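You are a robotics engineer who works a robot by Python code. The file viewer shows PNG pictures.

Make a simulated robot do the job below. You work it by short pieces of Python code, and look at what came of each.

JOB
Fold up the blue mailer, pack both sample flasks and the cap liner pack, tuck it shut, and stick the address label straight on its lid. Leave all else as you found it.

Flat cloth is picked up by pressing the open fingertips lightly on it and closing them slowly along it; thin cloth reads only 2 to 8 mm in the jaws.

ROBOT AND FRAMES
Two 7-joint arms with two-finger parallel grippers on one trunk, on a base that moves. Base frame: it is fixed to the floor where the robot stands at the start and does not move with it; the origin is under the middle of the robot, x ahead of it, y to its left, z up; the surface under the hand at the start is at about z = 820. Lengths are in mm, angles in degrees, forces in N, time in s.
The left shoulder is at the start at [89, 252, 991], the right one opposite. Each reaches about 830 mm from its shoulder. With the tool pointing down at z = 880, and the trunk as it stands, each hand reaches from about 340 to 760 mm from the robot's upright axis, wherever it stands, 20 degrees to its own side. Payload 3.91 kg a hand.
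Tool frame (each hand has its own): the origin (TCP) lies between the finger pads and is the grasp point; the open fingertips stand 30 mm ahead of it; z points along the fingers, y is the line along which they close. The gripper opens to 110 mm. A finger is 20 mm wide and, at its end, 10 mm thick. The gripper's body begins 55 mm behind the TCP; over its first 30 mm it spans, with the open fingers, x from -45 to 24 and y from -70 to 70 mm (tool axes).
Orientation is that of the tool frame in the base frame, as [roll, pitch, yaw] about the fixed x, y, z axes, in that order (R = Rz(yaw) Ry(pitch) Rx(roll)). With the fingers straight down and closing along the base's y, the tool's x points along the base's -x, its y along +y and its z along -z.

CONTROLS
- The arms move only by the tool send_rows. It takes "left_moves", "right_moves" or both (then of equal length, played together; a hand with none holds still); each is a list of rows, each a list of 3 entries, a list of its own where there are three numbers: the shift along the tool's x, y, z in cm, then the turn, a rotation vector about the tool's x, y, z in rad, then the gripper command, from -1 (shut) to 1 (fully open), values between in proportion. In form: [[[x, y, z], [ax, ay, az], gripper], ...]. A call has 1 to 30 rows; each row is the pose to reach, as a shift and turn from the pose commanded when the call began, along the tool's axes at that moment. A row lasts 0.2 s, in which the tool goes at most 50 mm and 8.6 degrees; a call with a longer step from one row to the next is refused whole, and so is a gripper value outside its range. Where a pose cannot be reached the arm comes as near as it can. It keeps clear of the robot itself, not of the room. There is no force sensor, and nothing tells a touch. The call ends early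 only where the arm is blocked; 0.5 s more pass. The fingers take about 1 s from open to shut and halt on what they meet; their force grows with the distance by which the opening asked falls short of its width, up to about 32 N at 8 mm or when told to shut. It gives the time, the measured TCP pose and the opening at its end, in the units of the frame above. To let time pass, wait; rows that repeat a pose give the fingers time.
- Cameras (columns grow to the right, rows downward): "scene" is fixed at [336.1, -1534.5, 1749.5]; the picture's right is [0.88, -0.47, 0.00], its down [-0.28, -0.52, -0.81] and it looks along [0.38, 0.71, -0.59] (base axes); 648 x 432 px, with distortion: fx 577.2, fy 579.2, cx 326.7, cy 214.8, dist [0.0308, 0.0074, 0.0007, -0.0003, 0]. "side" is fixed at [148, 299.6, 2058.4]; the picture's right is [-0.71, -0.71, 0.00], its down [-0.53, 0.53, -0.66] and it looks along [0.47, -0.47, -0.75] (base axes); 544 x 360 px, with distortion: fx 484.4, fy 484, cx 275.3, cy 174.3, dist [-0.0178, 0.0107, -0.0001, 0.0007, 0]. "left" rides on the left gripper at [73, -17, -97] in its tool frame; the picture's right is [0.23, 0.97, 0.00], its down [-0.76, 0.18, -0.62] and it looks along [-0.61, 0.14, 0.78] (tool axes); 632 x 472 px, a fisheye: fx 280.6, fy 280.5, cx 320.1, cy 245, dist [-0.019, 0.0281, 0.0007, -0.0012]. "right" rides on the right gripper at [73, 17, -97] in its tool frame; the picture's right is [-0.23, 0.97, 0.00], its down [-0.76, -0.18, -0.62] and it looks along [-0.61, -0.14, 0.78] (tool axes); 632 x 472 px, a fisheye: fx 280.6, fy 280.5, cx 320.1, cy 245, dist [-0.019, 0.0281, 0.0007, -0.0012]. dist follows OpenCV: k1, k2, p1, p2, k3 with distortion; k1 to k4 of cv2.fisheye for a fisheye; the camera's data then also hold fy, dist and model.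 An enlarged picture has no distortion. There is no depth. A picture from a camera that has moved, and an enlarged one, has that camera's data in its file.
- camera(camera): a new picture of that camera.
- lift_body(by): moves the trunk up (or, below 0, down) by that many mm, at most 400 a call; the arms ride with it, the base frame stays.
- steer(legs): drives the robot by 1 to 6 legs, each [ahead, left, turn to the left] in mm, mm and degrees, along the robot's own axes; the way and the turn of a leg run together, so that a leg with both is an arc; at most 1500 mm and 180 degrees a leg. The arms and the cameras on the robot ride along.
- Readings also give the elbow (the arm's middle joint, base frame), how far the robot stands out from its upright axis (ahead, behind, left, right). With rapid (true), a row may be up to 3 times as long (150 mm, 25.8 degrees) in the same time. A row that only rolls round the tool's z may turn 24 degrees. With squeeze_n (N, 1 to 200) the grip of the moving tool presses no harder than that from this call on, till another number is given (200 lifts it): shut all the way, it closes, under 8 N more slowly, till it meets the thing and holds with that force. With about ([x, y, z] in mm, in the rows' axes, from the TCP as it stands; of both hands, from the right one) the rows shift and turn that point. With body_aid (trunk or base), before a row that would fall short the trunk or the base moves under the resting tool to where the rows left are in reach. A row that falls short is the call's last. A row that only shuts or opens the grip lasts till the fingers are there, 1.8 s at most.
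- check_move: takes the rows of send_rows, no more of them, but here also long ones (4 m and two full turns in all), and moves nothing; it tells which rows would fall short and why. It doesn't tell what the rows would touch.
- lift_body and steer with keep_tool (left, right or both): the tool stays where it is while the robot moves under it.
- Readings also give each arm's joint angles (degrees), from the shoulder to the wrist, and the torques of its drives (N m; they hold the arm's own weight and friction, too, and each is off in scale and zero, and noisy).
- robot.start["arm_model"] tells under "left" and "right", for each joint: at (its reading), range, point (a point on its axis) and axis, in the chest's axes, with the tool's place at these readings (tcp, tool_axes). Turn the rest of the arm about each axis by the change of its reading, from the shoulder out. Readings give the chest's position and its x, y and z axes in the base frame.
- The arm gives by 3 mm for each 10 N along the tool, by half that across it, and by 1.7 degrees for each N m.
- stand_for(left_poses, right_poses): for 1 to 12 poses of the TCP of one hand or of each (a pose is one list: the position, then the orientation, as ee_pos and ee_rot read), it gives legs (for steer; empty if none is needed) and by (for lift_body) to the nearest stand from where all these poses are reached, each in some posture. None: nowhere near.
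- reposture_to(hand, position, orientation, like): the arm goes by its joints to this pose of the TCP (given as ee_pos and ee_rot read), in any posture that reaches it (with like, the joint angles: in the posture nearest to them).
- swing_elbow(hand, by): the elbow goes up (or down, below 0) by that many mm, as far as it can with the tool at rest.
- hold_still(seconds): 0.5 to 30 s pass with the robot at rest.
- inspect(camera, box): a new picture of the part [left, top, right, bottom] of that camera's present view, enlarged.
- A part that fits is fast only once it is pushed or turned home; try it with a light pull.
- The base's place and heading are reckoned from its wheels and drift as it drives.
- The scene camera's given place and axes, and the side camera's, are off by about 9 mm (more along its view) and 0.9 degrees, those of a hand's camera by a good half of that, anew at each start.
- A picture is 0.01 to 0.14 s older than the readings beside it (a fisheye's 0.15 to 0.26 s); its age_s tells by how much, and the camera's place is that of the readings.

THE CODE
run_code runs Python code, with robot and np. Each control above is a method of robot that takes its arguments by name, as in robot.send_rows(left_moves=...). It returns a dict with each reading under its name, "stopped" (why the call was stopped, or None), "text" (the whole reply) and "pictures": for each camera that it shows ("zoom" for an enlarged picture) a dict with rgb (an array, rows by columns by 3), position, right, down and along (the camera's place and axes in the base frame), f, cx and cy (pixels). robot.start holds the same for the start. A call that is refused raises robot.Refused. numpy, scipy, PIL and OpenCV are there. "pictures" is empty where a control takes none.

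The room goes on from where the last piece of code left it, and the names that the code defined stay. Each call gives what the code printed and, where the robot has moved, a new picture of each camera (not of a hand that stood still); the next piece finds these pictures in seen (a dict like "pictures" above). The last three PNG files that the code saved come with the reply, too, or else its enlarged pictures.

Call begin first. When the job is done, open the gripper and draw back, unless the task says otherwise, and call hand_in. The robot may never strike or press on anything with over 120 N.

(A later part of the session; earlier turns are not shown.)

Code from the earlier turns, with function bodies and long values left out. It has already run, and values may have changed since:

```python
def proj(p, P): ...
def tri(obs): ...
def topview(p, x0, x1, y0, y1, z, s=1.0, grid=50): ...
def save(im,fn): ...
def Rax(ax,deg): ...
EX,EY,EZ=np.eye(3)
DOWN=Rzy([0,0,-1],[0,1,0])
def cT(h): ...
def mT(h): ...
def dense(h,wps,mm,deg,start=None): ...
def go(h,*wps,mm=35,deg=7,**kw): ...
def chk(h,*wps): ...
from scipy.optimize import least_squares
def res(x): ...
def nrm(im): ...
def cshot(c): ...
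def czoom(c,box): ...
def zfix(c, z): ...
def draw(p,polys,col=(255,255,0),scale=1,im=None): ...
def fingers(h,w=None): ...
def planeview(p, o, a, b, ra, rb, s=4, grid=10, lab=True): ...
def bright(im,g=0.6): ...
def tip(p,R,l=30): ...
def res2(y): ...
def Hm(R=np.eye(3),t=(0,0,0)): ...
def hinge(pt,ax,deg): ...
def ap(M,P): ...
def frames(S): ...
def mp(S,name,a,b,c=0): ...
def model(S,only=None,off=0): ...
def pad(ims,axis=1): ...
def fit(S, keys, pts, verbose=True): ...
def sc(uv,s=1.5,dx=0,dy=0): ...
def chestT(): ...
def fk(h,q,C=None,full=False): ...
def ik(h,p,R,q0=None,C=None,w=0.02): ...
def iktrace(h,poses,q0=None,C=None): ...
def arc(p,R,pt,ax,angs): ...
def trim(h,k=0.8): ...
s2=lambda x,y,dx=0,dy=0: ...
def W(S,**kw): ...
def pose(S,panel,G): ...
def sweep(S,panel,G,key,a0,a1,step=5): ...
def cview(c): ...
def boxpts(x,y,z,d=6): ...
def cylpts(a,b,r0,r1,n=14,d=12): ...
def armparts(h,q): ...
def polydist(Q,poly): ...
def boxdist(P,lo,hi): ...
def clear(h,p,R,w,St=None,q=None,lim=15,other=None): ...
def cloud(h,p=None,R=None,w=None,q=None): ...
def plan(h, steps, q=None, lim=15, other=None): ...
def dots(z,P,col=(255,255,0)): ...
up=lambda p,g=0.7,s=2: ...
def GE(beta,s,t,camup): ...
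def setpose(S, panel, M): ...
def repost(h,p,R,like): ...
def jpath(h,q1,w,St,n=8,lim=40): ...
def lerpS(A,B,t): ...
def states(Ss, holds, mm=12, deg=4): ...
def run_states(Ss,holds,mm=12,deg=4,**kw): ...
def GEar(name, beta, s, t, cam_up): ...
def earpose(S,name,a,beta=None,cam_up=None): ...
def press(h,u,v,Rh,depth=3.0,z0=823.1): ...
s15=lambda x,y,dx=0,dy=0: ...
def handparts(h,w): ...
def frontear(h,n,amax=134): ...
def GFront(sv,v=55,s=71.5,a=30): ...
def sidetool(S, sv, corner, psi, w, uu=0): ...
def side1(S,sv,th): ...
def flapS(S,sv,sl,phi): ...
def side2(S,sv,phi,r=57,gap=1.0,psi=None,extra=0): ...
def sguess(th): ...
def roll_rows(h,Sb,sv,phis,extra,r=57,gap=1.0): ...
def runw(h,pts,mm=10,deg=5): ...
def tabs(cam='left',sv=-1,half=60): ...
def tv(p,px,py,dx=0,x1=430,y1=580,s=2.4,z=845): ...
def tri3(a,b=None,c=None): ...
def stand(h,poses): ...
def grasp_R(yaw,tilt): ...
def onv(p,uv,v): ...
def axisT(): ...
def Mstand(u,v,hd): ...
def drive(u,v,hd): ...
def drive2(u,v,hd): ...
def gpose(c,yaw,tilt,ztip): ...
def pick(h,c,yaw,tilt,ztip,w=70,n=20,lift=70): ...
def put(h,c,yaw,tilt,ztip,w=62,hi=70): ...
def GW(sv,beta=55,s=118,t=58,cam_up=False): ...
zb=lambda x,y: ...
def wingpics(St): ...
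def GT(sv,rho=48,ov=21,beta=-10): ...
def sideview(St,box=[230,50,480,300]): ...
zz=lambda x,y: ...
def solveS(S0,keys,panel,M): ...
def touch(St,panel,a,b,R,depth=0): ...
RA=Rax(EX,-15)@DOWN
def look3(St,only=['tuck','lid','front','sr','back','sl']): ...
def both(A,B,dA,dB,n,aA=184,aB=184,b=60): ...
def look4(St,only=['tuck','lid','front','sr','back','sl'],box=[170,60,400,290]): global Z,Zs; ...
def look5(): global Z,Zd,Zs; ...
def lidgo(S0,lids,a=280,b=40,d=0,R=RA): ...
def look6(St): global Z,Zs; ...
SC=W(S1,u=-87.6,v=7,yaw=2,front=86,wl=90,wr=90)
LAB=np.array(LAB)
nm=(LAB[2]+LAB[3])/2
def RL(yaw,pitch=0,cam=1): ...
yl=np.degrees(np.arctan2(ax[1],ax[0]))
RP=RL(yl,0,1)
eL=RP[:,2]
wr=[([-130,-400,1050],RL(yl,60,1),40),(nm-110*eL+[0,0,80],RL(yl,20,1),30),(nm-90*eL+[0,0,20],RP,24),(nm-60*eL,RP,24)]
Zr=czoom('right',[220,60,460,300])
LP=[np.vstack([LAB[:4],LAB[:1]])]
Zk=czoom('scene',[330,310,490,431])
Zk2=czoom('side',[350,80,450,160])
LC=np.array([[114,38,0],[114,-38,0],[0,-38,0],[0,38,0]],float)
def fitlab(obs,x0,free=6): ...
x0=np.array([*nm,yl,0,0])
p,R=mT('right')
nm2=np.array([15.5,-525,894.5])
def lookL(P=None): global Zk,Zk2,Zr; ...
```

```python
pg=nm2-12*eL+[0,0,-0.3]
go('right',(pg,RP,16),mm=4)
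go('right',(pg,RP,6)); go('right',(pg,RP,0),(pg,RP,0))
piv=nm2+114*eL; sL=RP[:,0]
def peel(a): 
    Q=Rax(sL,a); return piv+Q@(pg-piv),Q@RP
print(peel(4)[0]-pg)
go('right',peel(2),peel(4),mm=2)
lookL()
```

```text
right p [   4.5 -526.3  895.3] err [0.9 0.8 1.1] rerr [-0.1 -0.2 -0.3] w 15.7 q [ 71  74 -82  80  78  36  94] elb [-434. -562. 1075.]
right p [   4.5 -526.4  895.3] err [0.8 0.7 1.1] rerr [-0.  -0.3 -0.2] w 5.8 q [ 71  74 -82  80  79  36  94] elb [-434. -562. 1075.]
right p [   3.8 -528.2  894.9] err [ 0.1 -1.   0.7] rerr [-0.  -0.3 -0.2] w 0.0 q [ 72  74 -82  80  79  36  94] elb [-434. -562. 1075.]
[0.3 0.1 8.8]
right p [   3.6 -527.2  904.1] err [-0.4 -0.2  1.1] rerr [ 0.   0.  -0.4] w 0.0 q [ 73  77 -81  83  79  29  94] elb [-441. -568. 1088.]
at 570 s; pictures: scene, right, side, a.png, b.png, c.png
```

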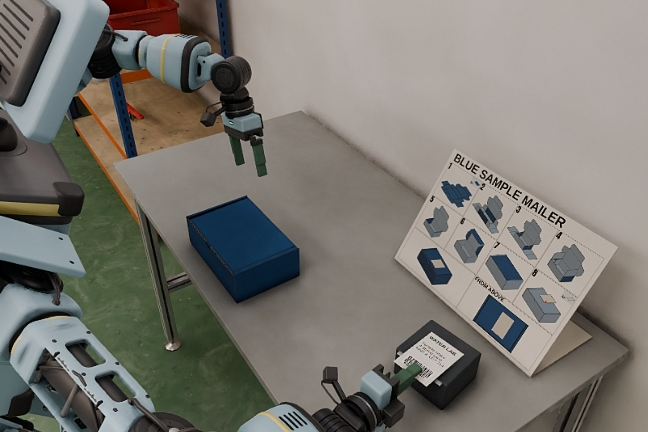

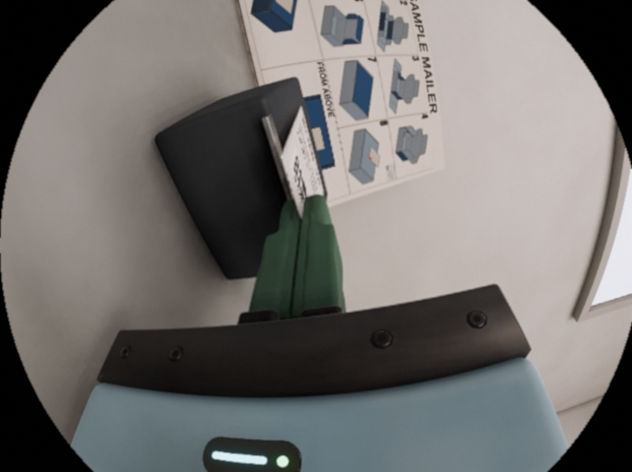

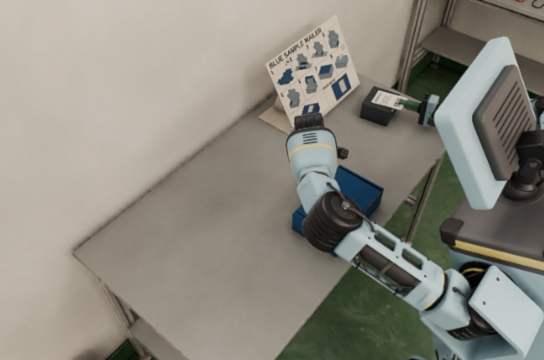

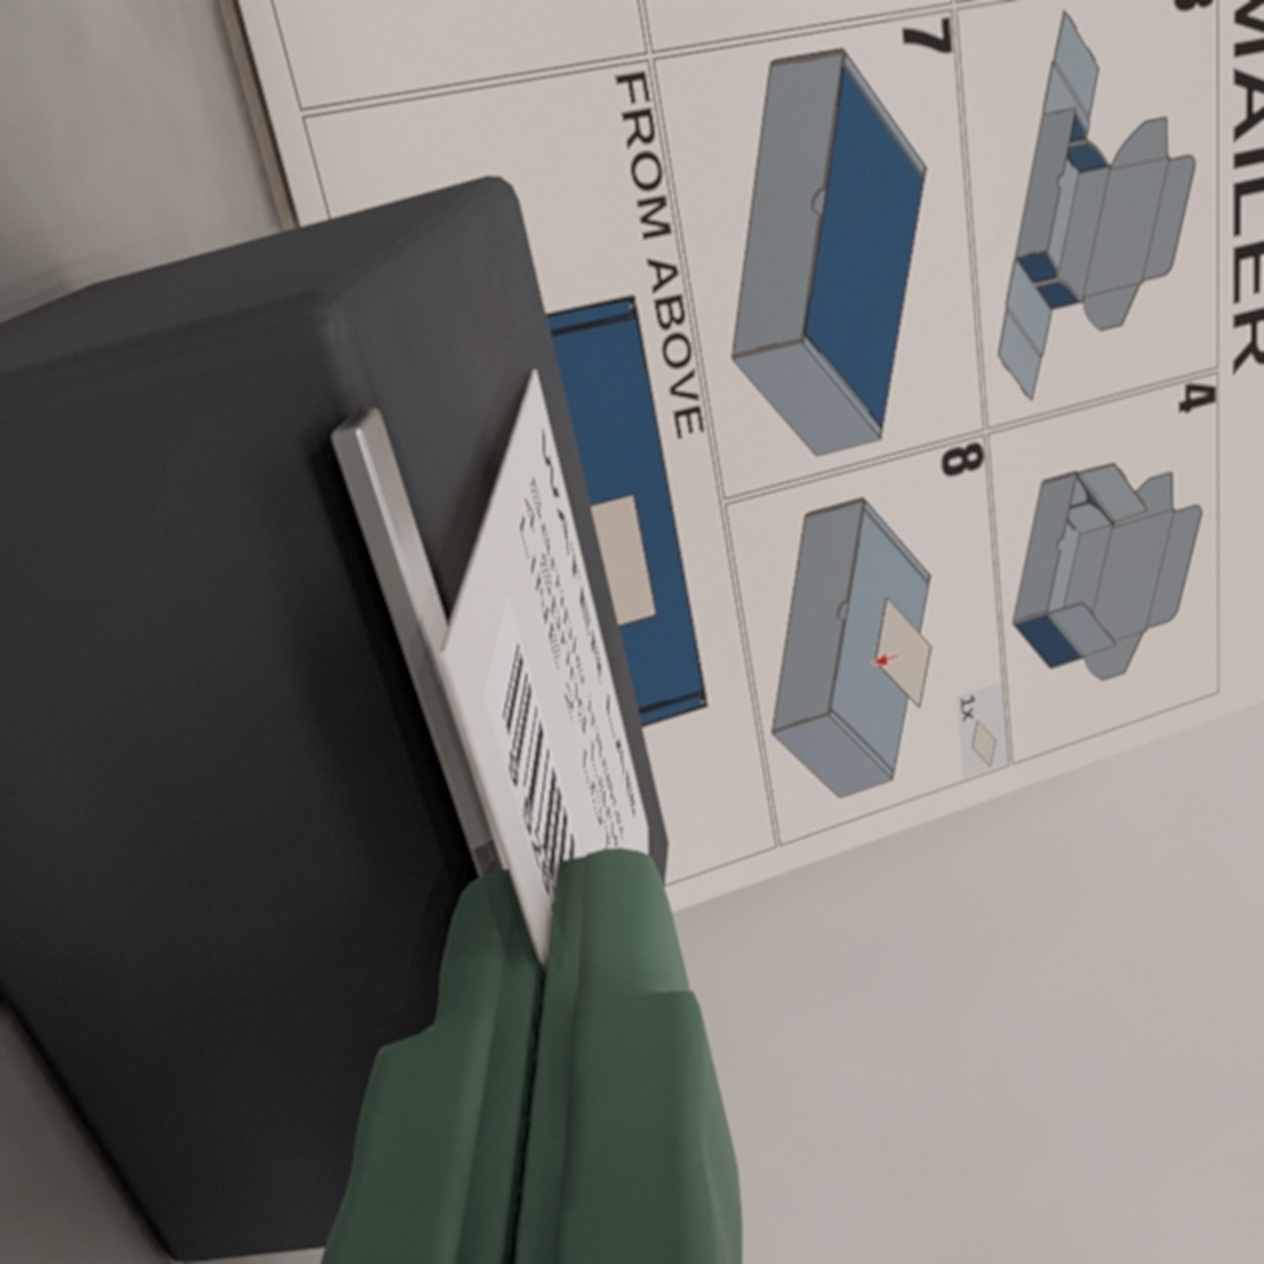

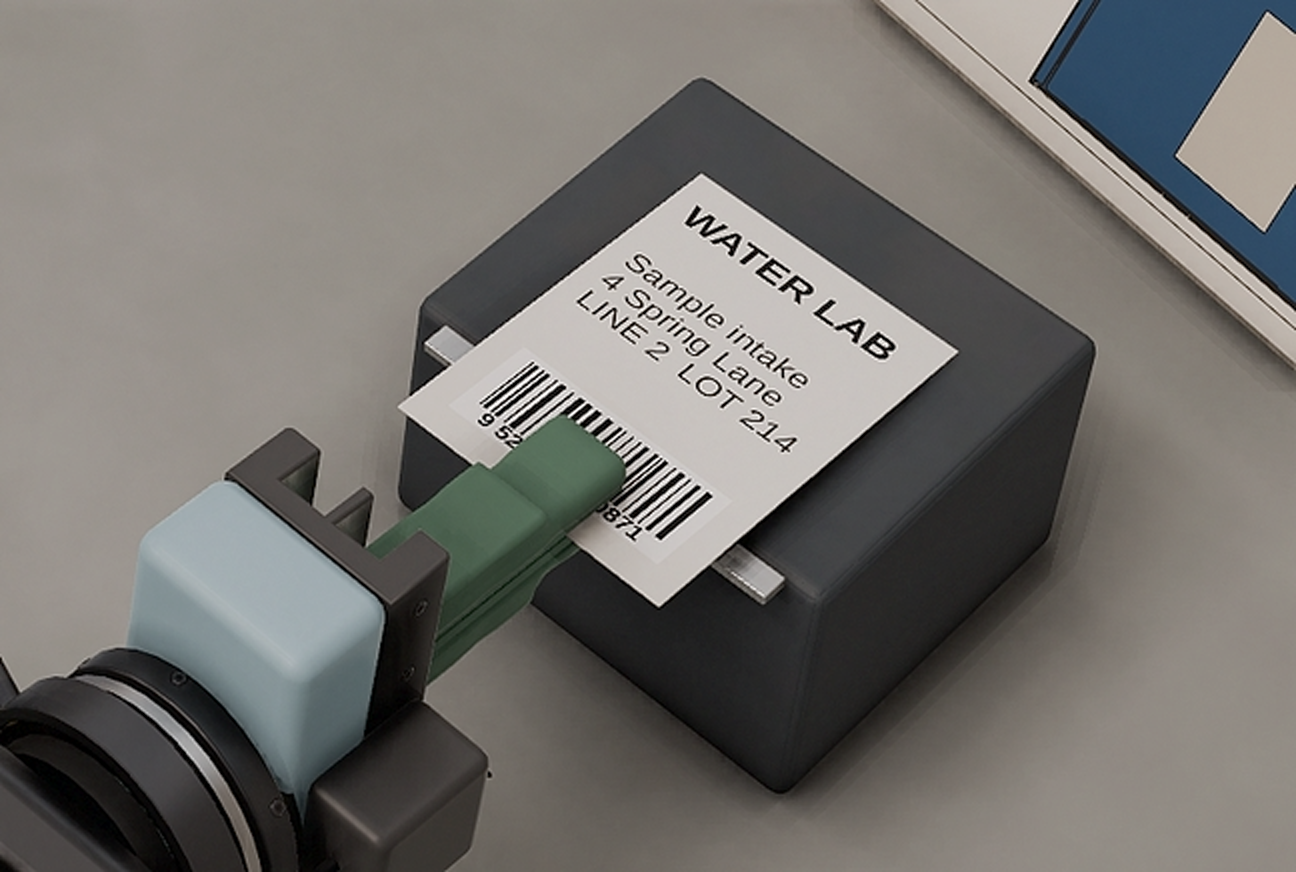

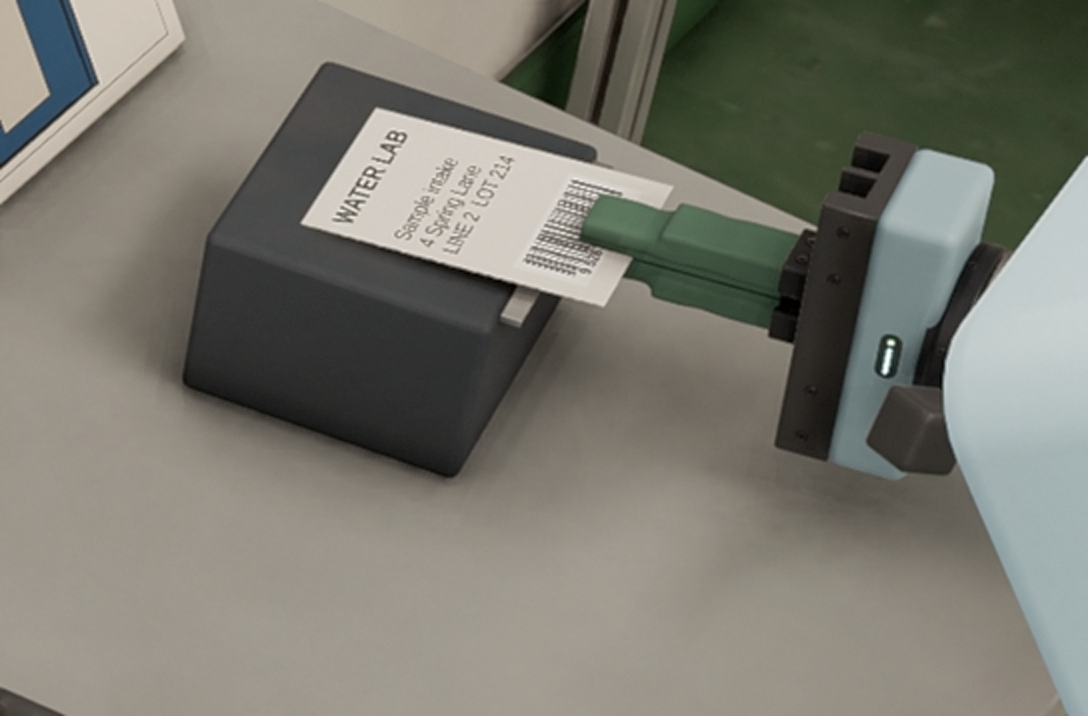

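```python
p,R=cT('right')
go('right',(p+[0,0,12],R),mm=3); go('right',(p+[-10,0,60],R),mm=12)
Zr=czoom('right',[220,60,420,280]); save(up(Zr,.8,2),'a.png')
Zk=czoom('scene',[360,290,490,400]); save(up(Zk,.8,2),'b.png')
Zk2=czoom('side',[350,65,440,135]); save(up(Zk2,.8,2),'c.png')
```

```text
right p [   3.9 -528.2  915.3] err [-0.1 -1.1  0.3] rerr [ 0.   0.  -0.4] w 0.0 q [ 74  78 -80  85  80  28  93] elb [-445. -568. 1091.]
right p [  -7.  -527.4  963.6] err [-1.  -0.3  0.6] rerr [ 0.   0.  -0.4] w 0.0 q [ 75  84 -77  93  84  23  91] elb [-467. -574. 1116.]
at 572 s; pictures: scene, right, side, a.png, b.png, c.png
```

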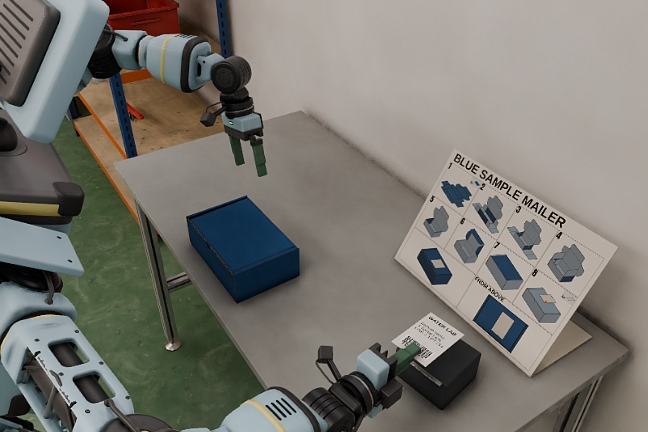

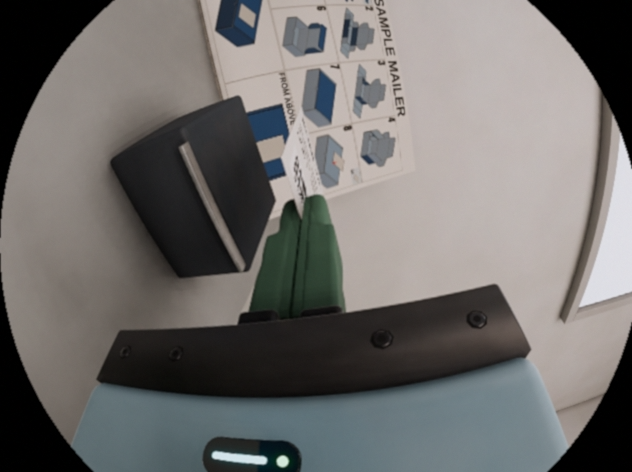

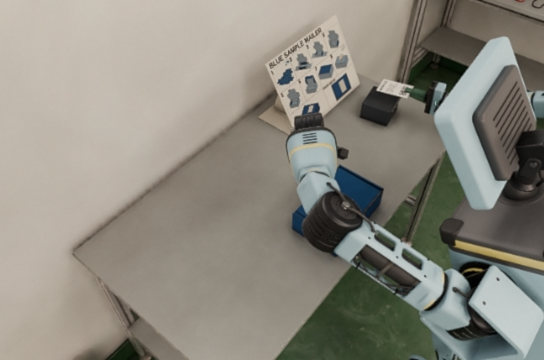

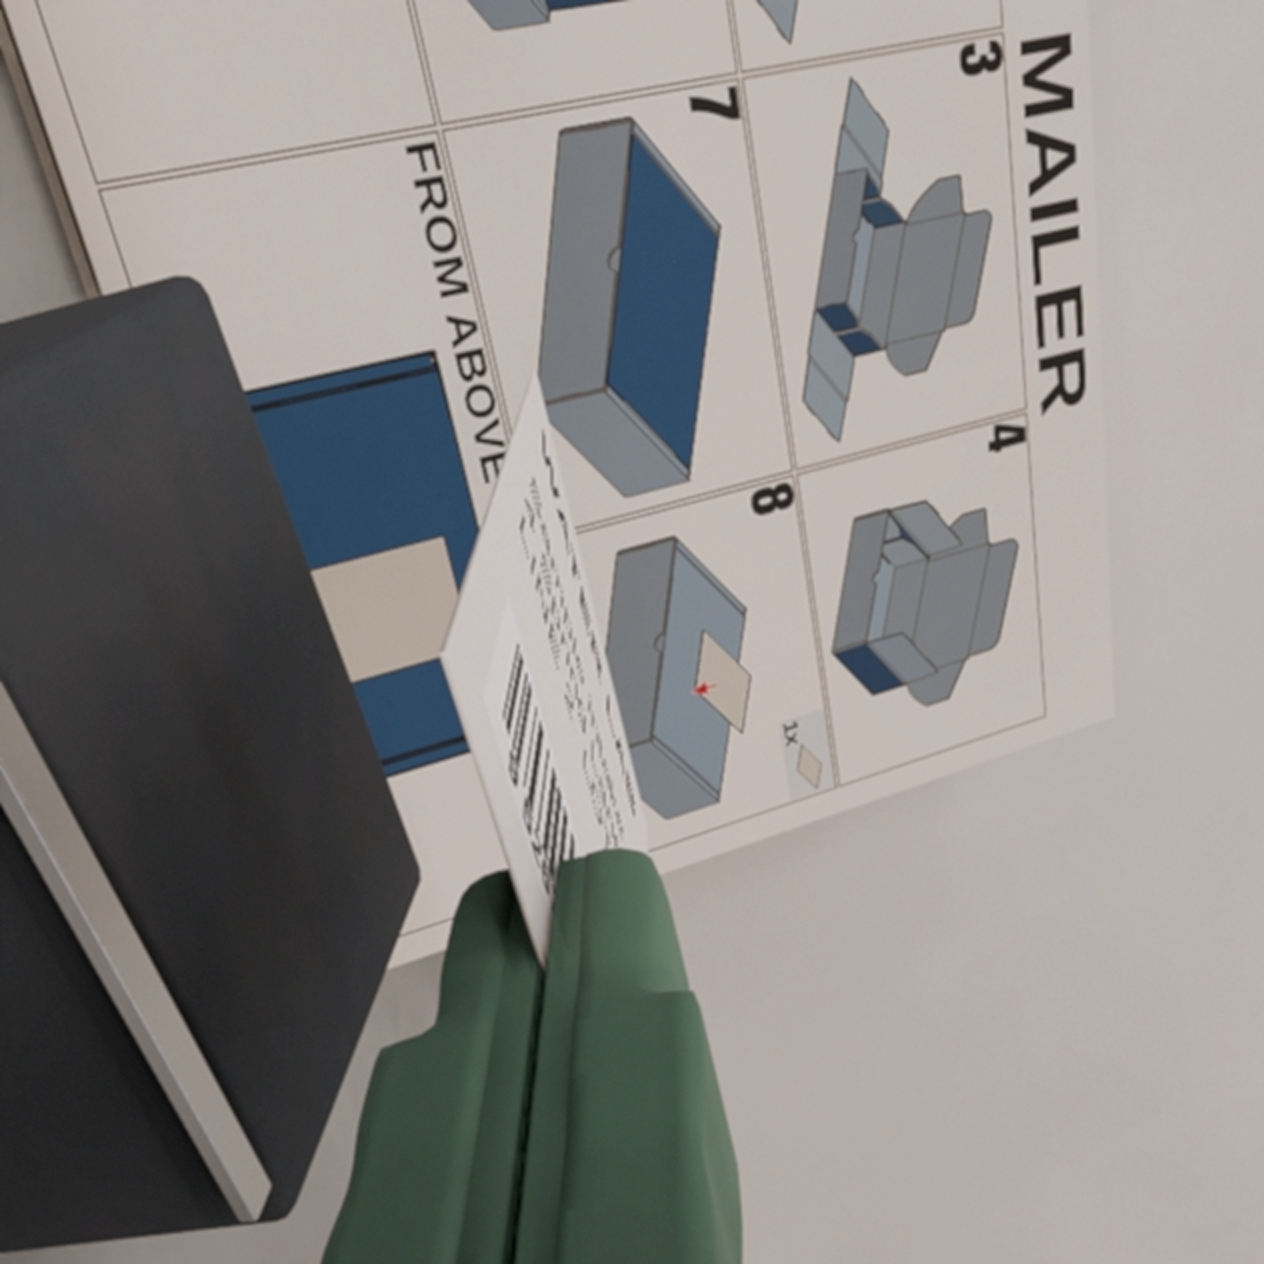

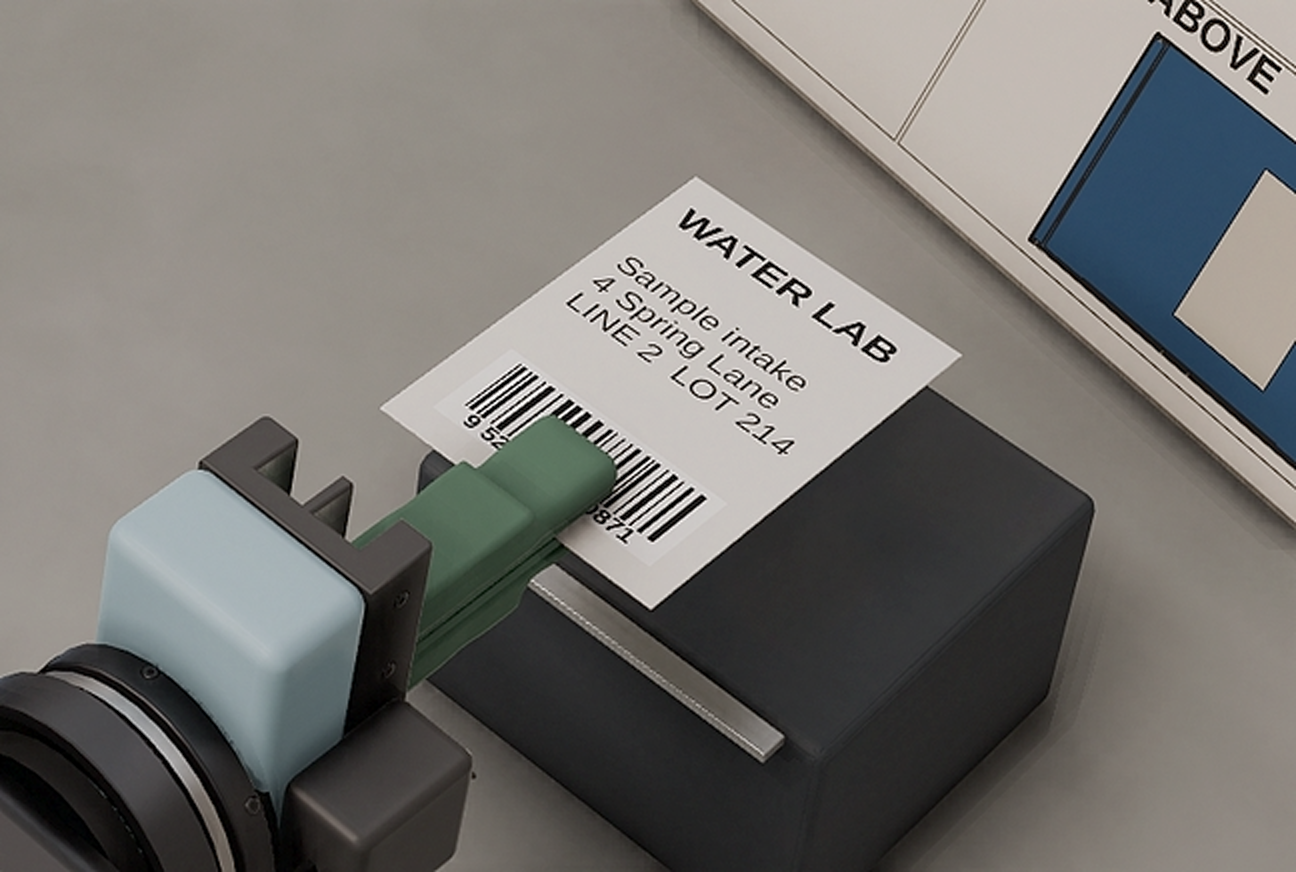

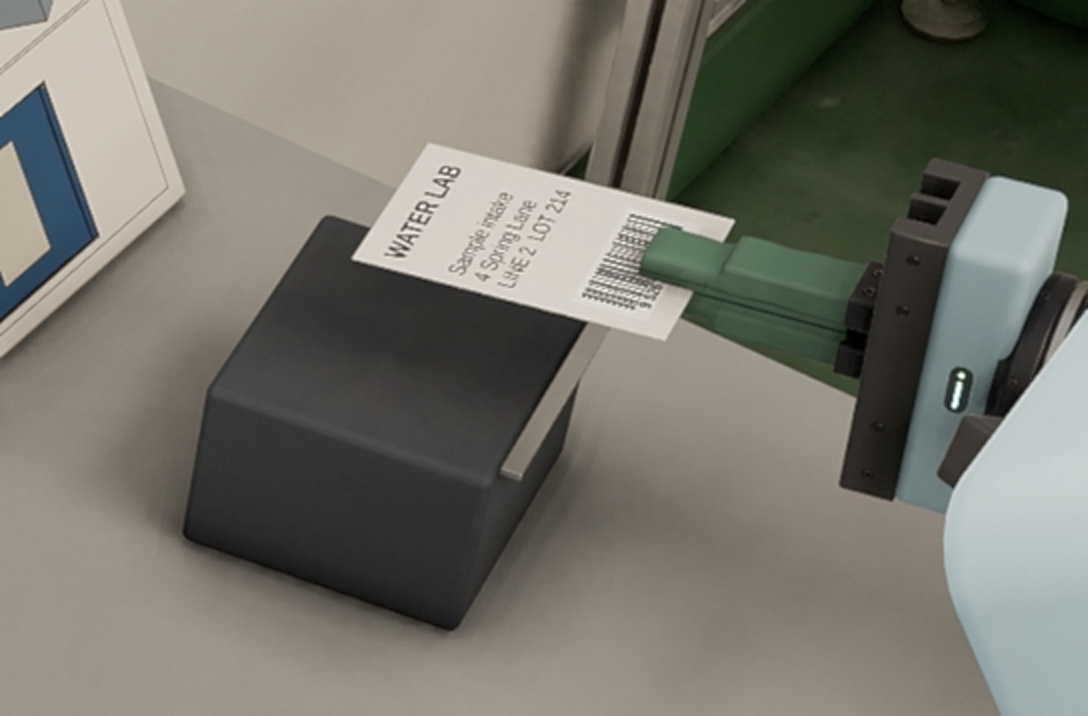

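```python
drive(-650,10,0)
SC=W(SC,u=-62,v=7,yaw=0,front=90)
p,R=cT('right'); print(p,cT('left')[0])
wr=[([-110,-400,1000],RL(8,9,1)),([-129,-200,1000],RL(3,9,1)),([-129,-13,975],RL(0,9,1)),([-129,-13,925],RL(0,9,1))]
chk('right',*wr)
pts=dense('right',wr,70,15)
plan('right',[(p,R,0,SC) for p,R,g in pts],lim=30,other=cloud('left'))
chk('left',([-12,-5,1000],RA,0),([-12,-5,938],RA,0))
```

```text
(array([-651.6,   11.6,    0. ]), np.float64(-0.025000000000000355))
[ -74.3 -520.1  964.6] [ -66.9   67.8 1061.4]
right every row is in reach
[ -92 -460  982] q [ 78  87 -78 108 120  21  53]  
[-110 -400 1000] q [ 82  87 -79 121 151  28  22]  
[-116 -333 1000] q [ 84  80 -81 128 160  43  11]  
[-123 -267 1000] q [ 90  70 -88 133 163  59   6]  
[-129 -200 1000] q [ 72  55 -69 135 163  72  -8] e 1 
[-129 -138  992] q [ 73  42 -72 131 160  81 -12]  
[-129  -75  983] q [ 73  30 -75 125 156  88 -14]  
[-129  -13  975] q [ 74  18 -77 117 152  92 -15]  
[-129  -13  925] q [ 70  19 -81 112 148  88  -9]  fingers/front:7 fingers/lid:6 fingers/tuck:8
left every row is in reach
at 573 s; pictures: scene, right, left, side
```

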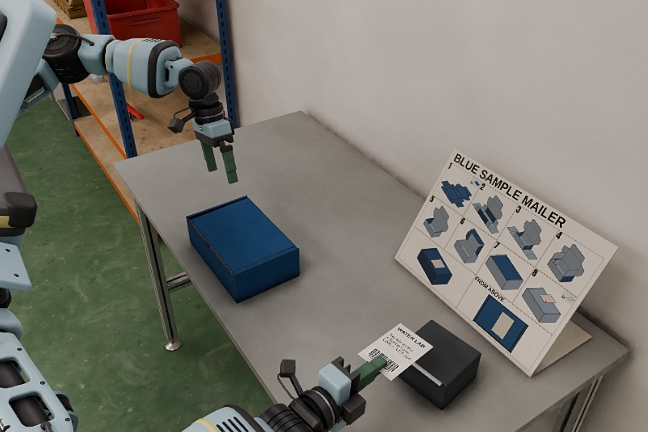

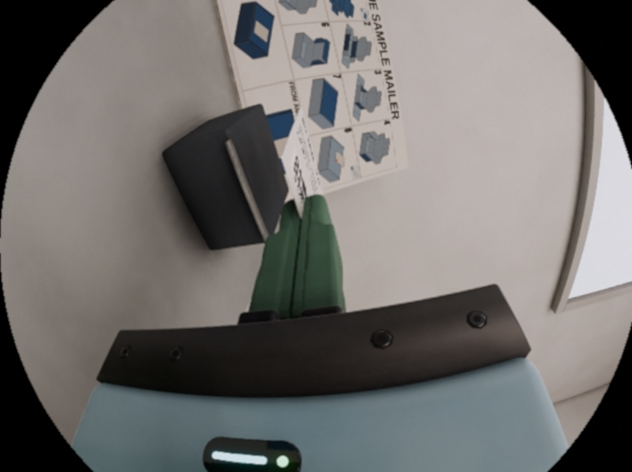

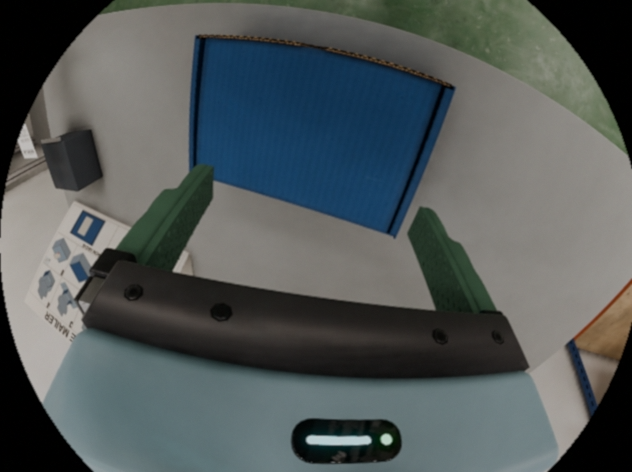

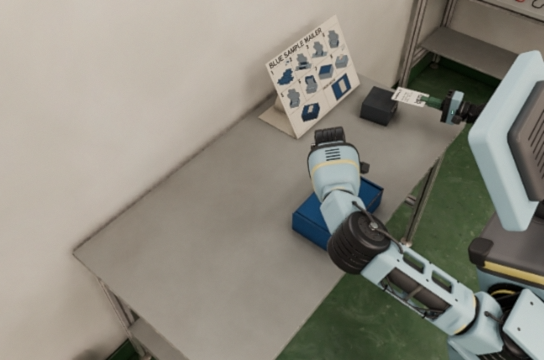

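```python
RO=Rax(EX,-10)@DOWN
go('left',([-45,20,1050],RO,110))
Zs=czoom('scene',[175,185,310,310]); save(up(Zs,.6,2),'a.png')
Zl=cshot('left'); save(up(Zl,.6,2),'b.png')
tv=topview(Zl,-170,50,-140,150,905.3,4,20); save(bright(tv,.6),'c.png')
```

```text
left p [ -45.2   20.1 1049.5] err [-0.2  0.1 -0.5] rerr [0.1 0.  0.3] w 109.9 q [ 135    4 -112   58  124  -77   47] elb [-271.  262. 1258.]
at 574 s; pictures: scene, left, side, a.png, b.png, c.png
```

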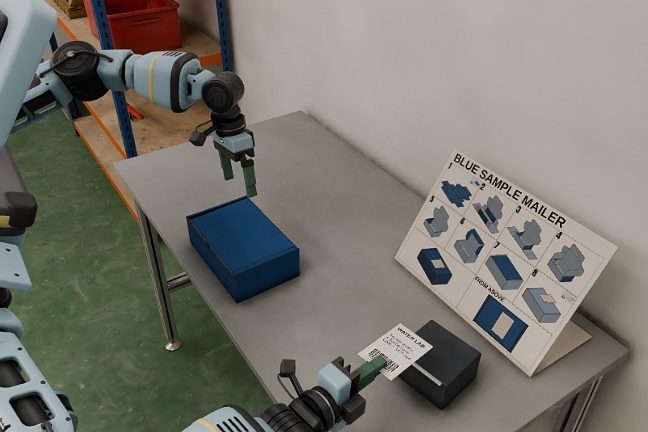

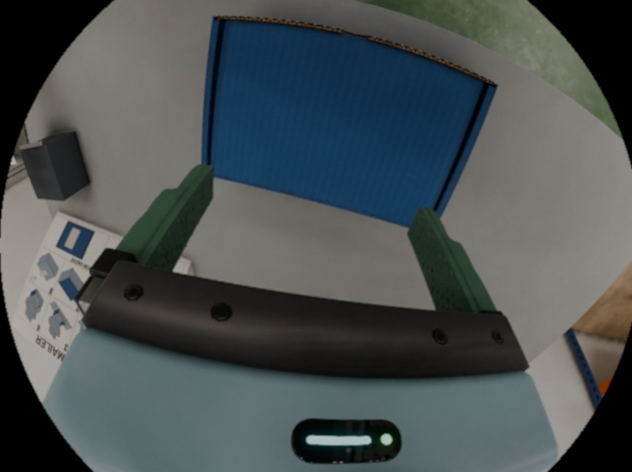

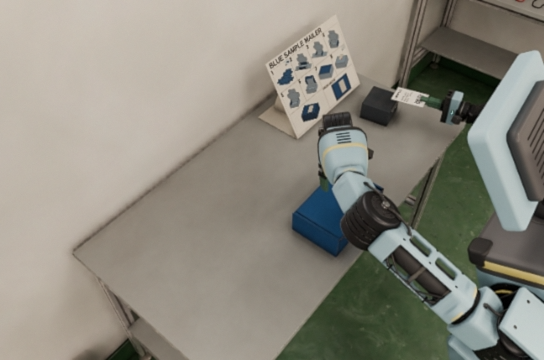

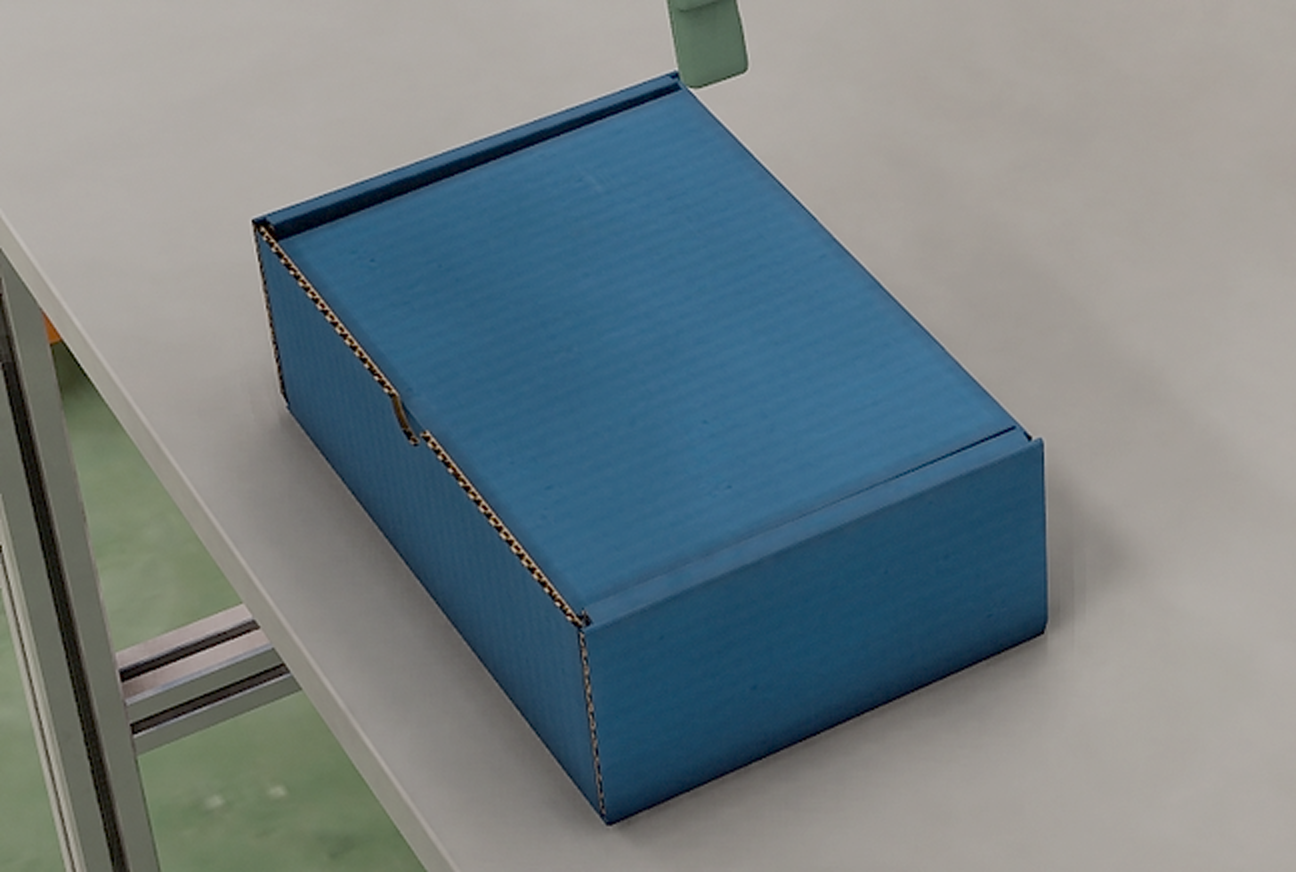

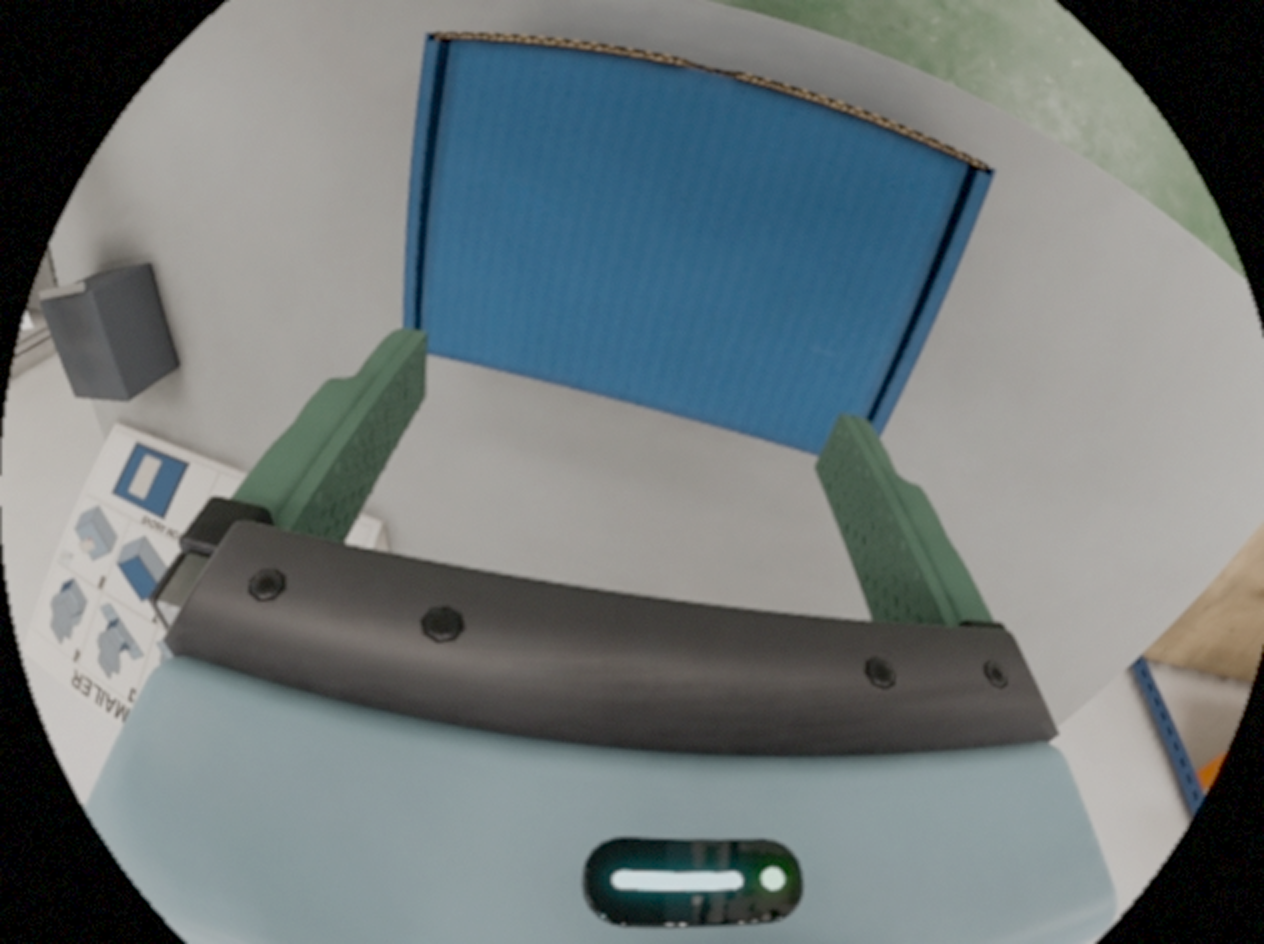

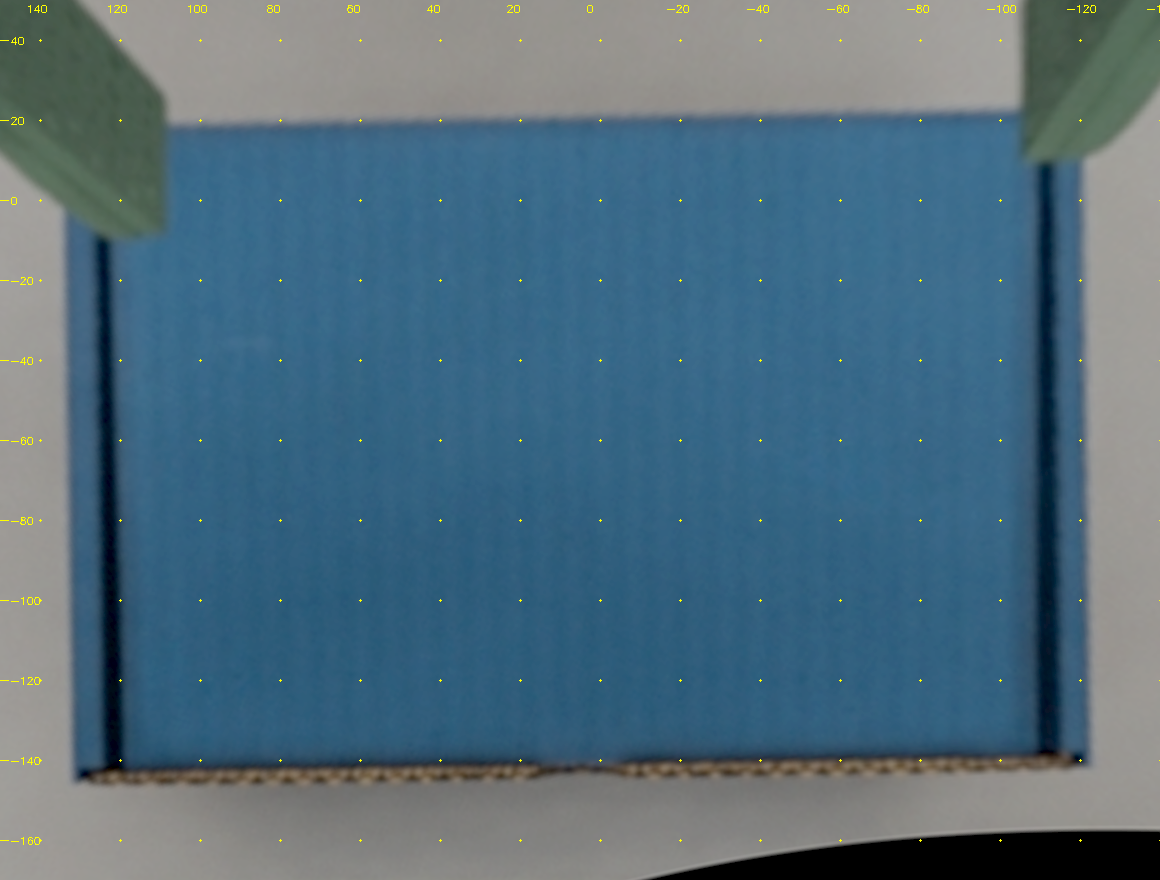

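```python
SC=W(SC,u=-61.7,v=5.5,yaw=1.0)
def labpose(c,yaw,pitch,h,L=126):
    R=RL(yaw,pitch,1); far=np.array([c[0],c[1],905.6+h])+Rax(EZ,yaw)@[57,0,0]
    return far-L*R[:,2],R
cL=[-60.6,-14.5]
print(labpose(cL,1,9,0)[0])
plan('right',[(*labpose(cL,1,9,h),0,SC) for h in(40,0)],q=[73,30,-75,125,156,88,-14],lim=30,other=cloud('left'))
go('right',wr[0],wr[1],labpose(cL,1,9,45),mm=25,deg=4); trim('right')
go('right',labpose(cL,1,9,15),mm=6)
def labmodel(L=126,dx=0,dyaw=0):
    p,R=mT('right'); P=np.array([[38,0,L],[-38,0,L],[-38,0,L-114],[38,0,L-114],[38,0,L]],float)+[dx,0,0]
    return P@R.T+p
def lookP():
    global Zs,Zl,Zr
    Zs=czoom('scene',[175,185,310,310]); save(draw(Zs,[labmodel()],im=up(Zs,.7,2),scale=2),'a.png')
    Zl=czoom('left',[190,0,510,250]); save(draw(Zl,[labmodel()],im=up(Zl,.7,2),scale=2),'b.png')
    Zr=czoom('right',[200,40,420,280]); save(draw(Zr,[labmodel()],im=up(Zr,.7,2),scale=2),'c.png')
lookP()
```

```text
[-128.   -15.7  925.3]
[-128  -16  965] q [ 73  19 -78 117 152  90 -14]  
[-128  -16  925] q [ 70  20 -81 113 148  87  -9]  fingers/front:8 fingers/lid:6 fingers/tuck:9
right p [-127.6  -14.3  968.8] err [ 0.5  1.4 -1.5] rerr [-0.4  0.1 -0.2] w 0.0 q [ 77  19 -81 117 154  92 -11] elb [-330. -324.  955.]
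right p [-126.4  -15.8  939.8] err [ 1.6 -0.1 -0.5] rerr [ 0.2 -0.1  0.1] w 0.0 q [ 71  20 -80 114 149  88 -11] elb [-352. -323.  936.]
at 581 s; pictures: scene, right, side, a.png, b.png, c.png
```

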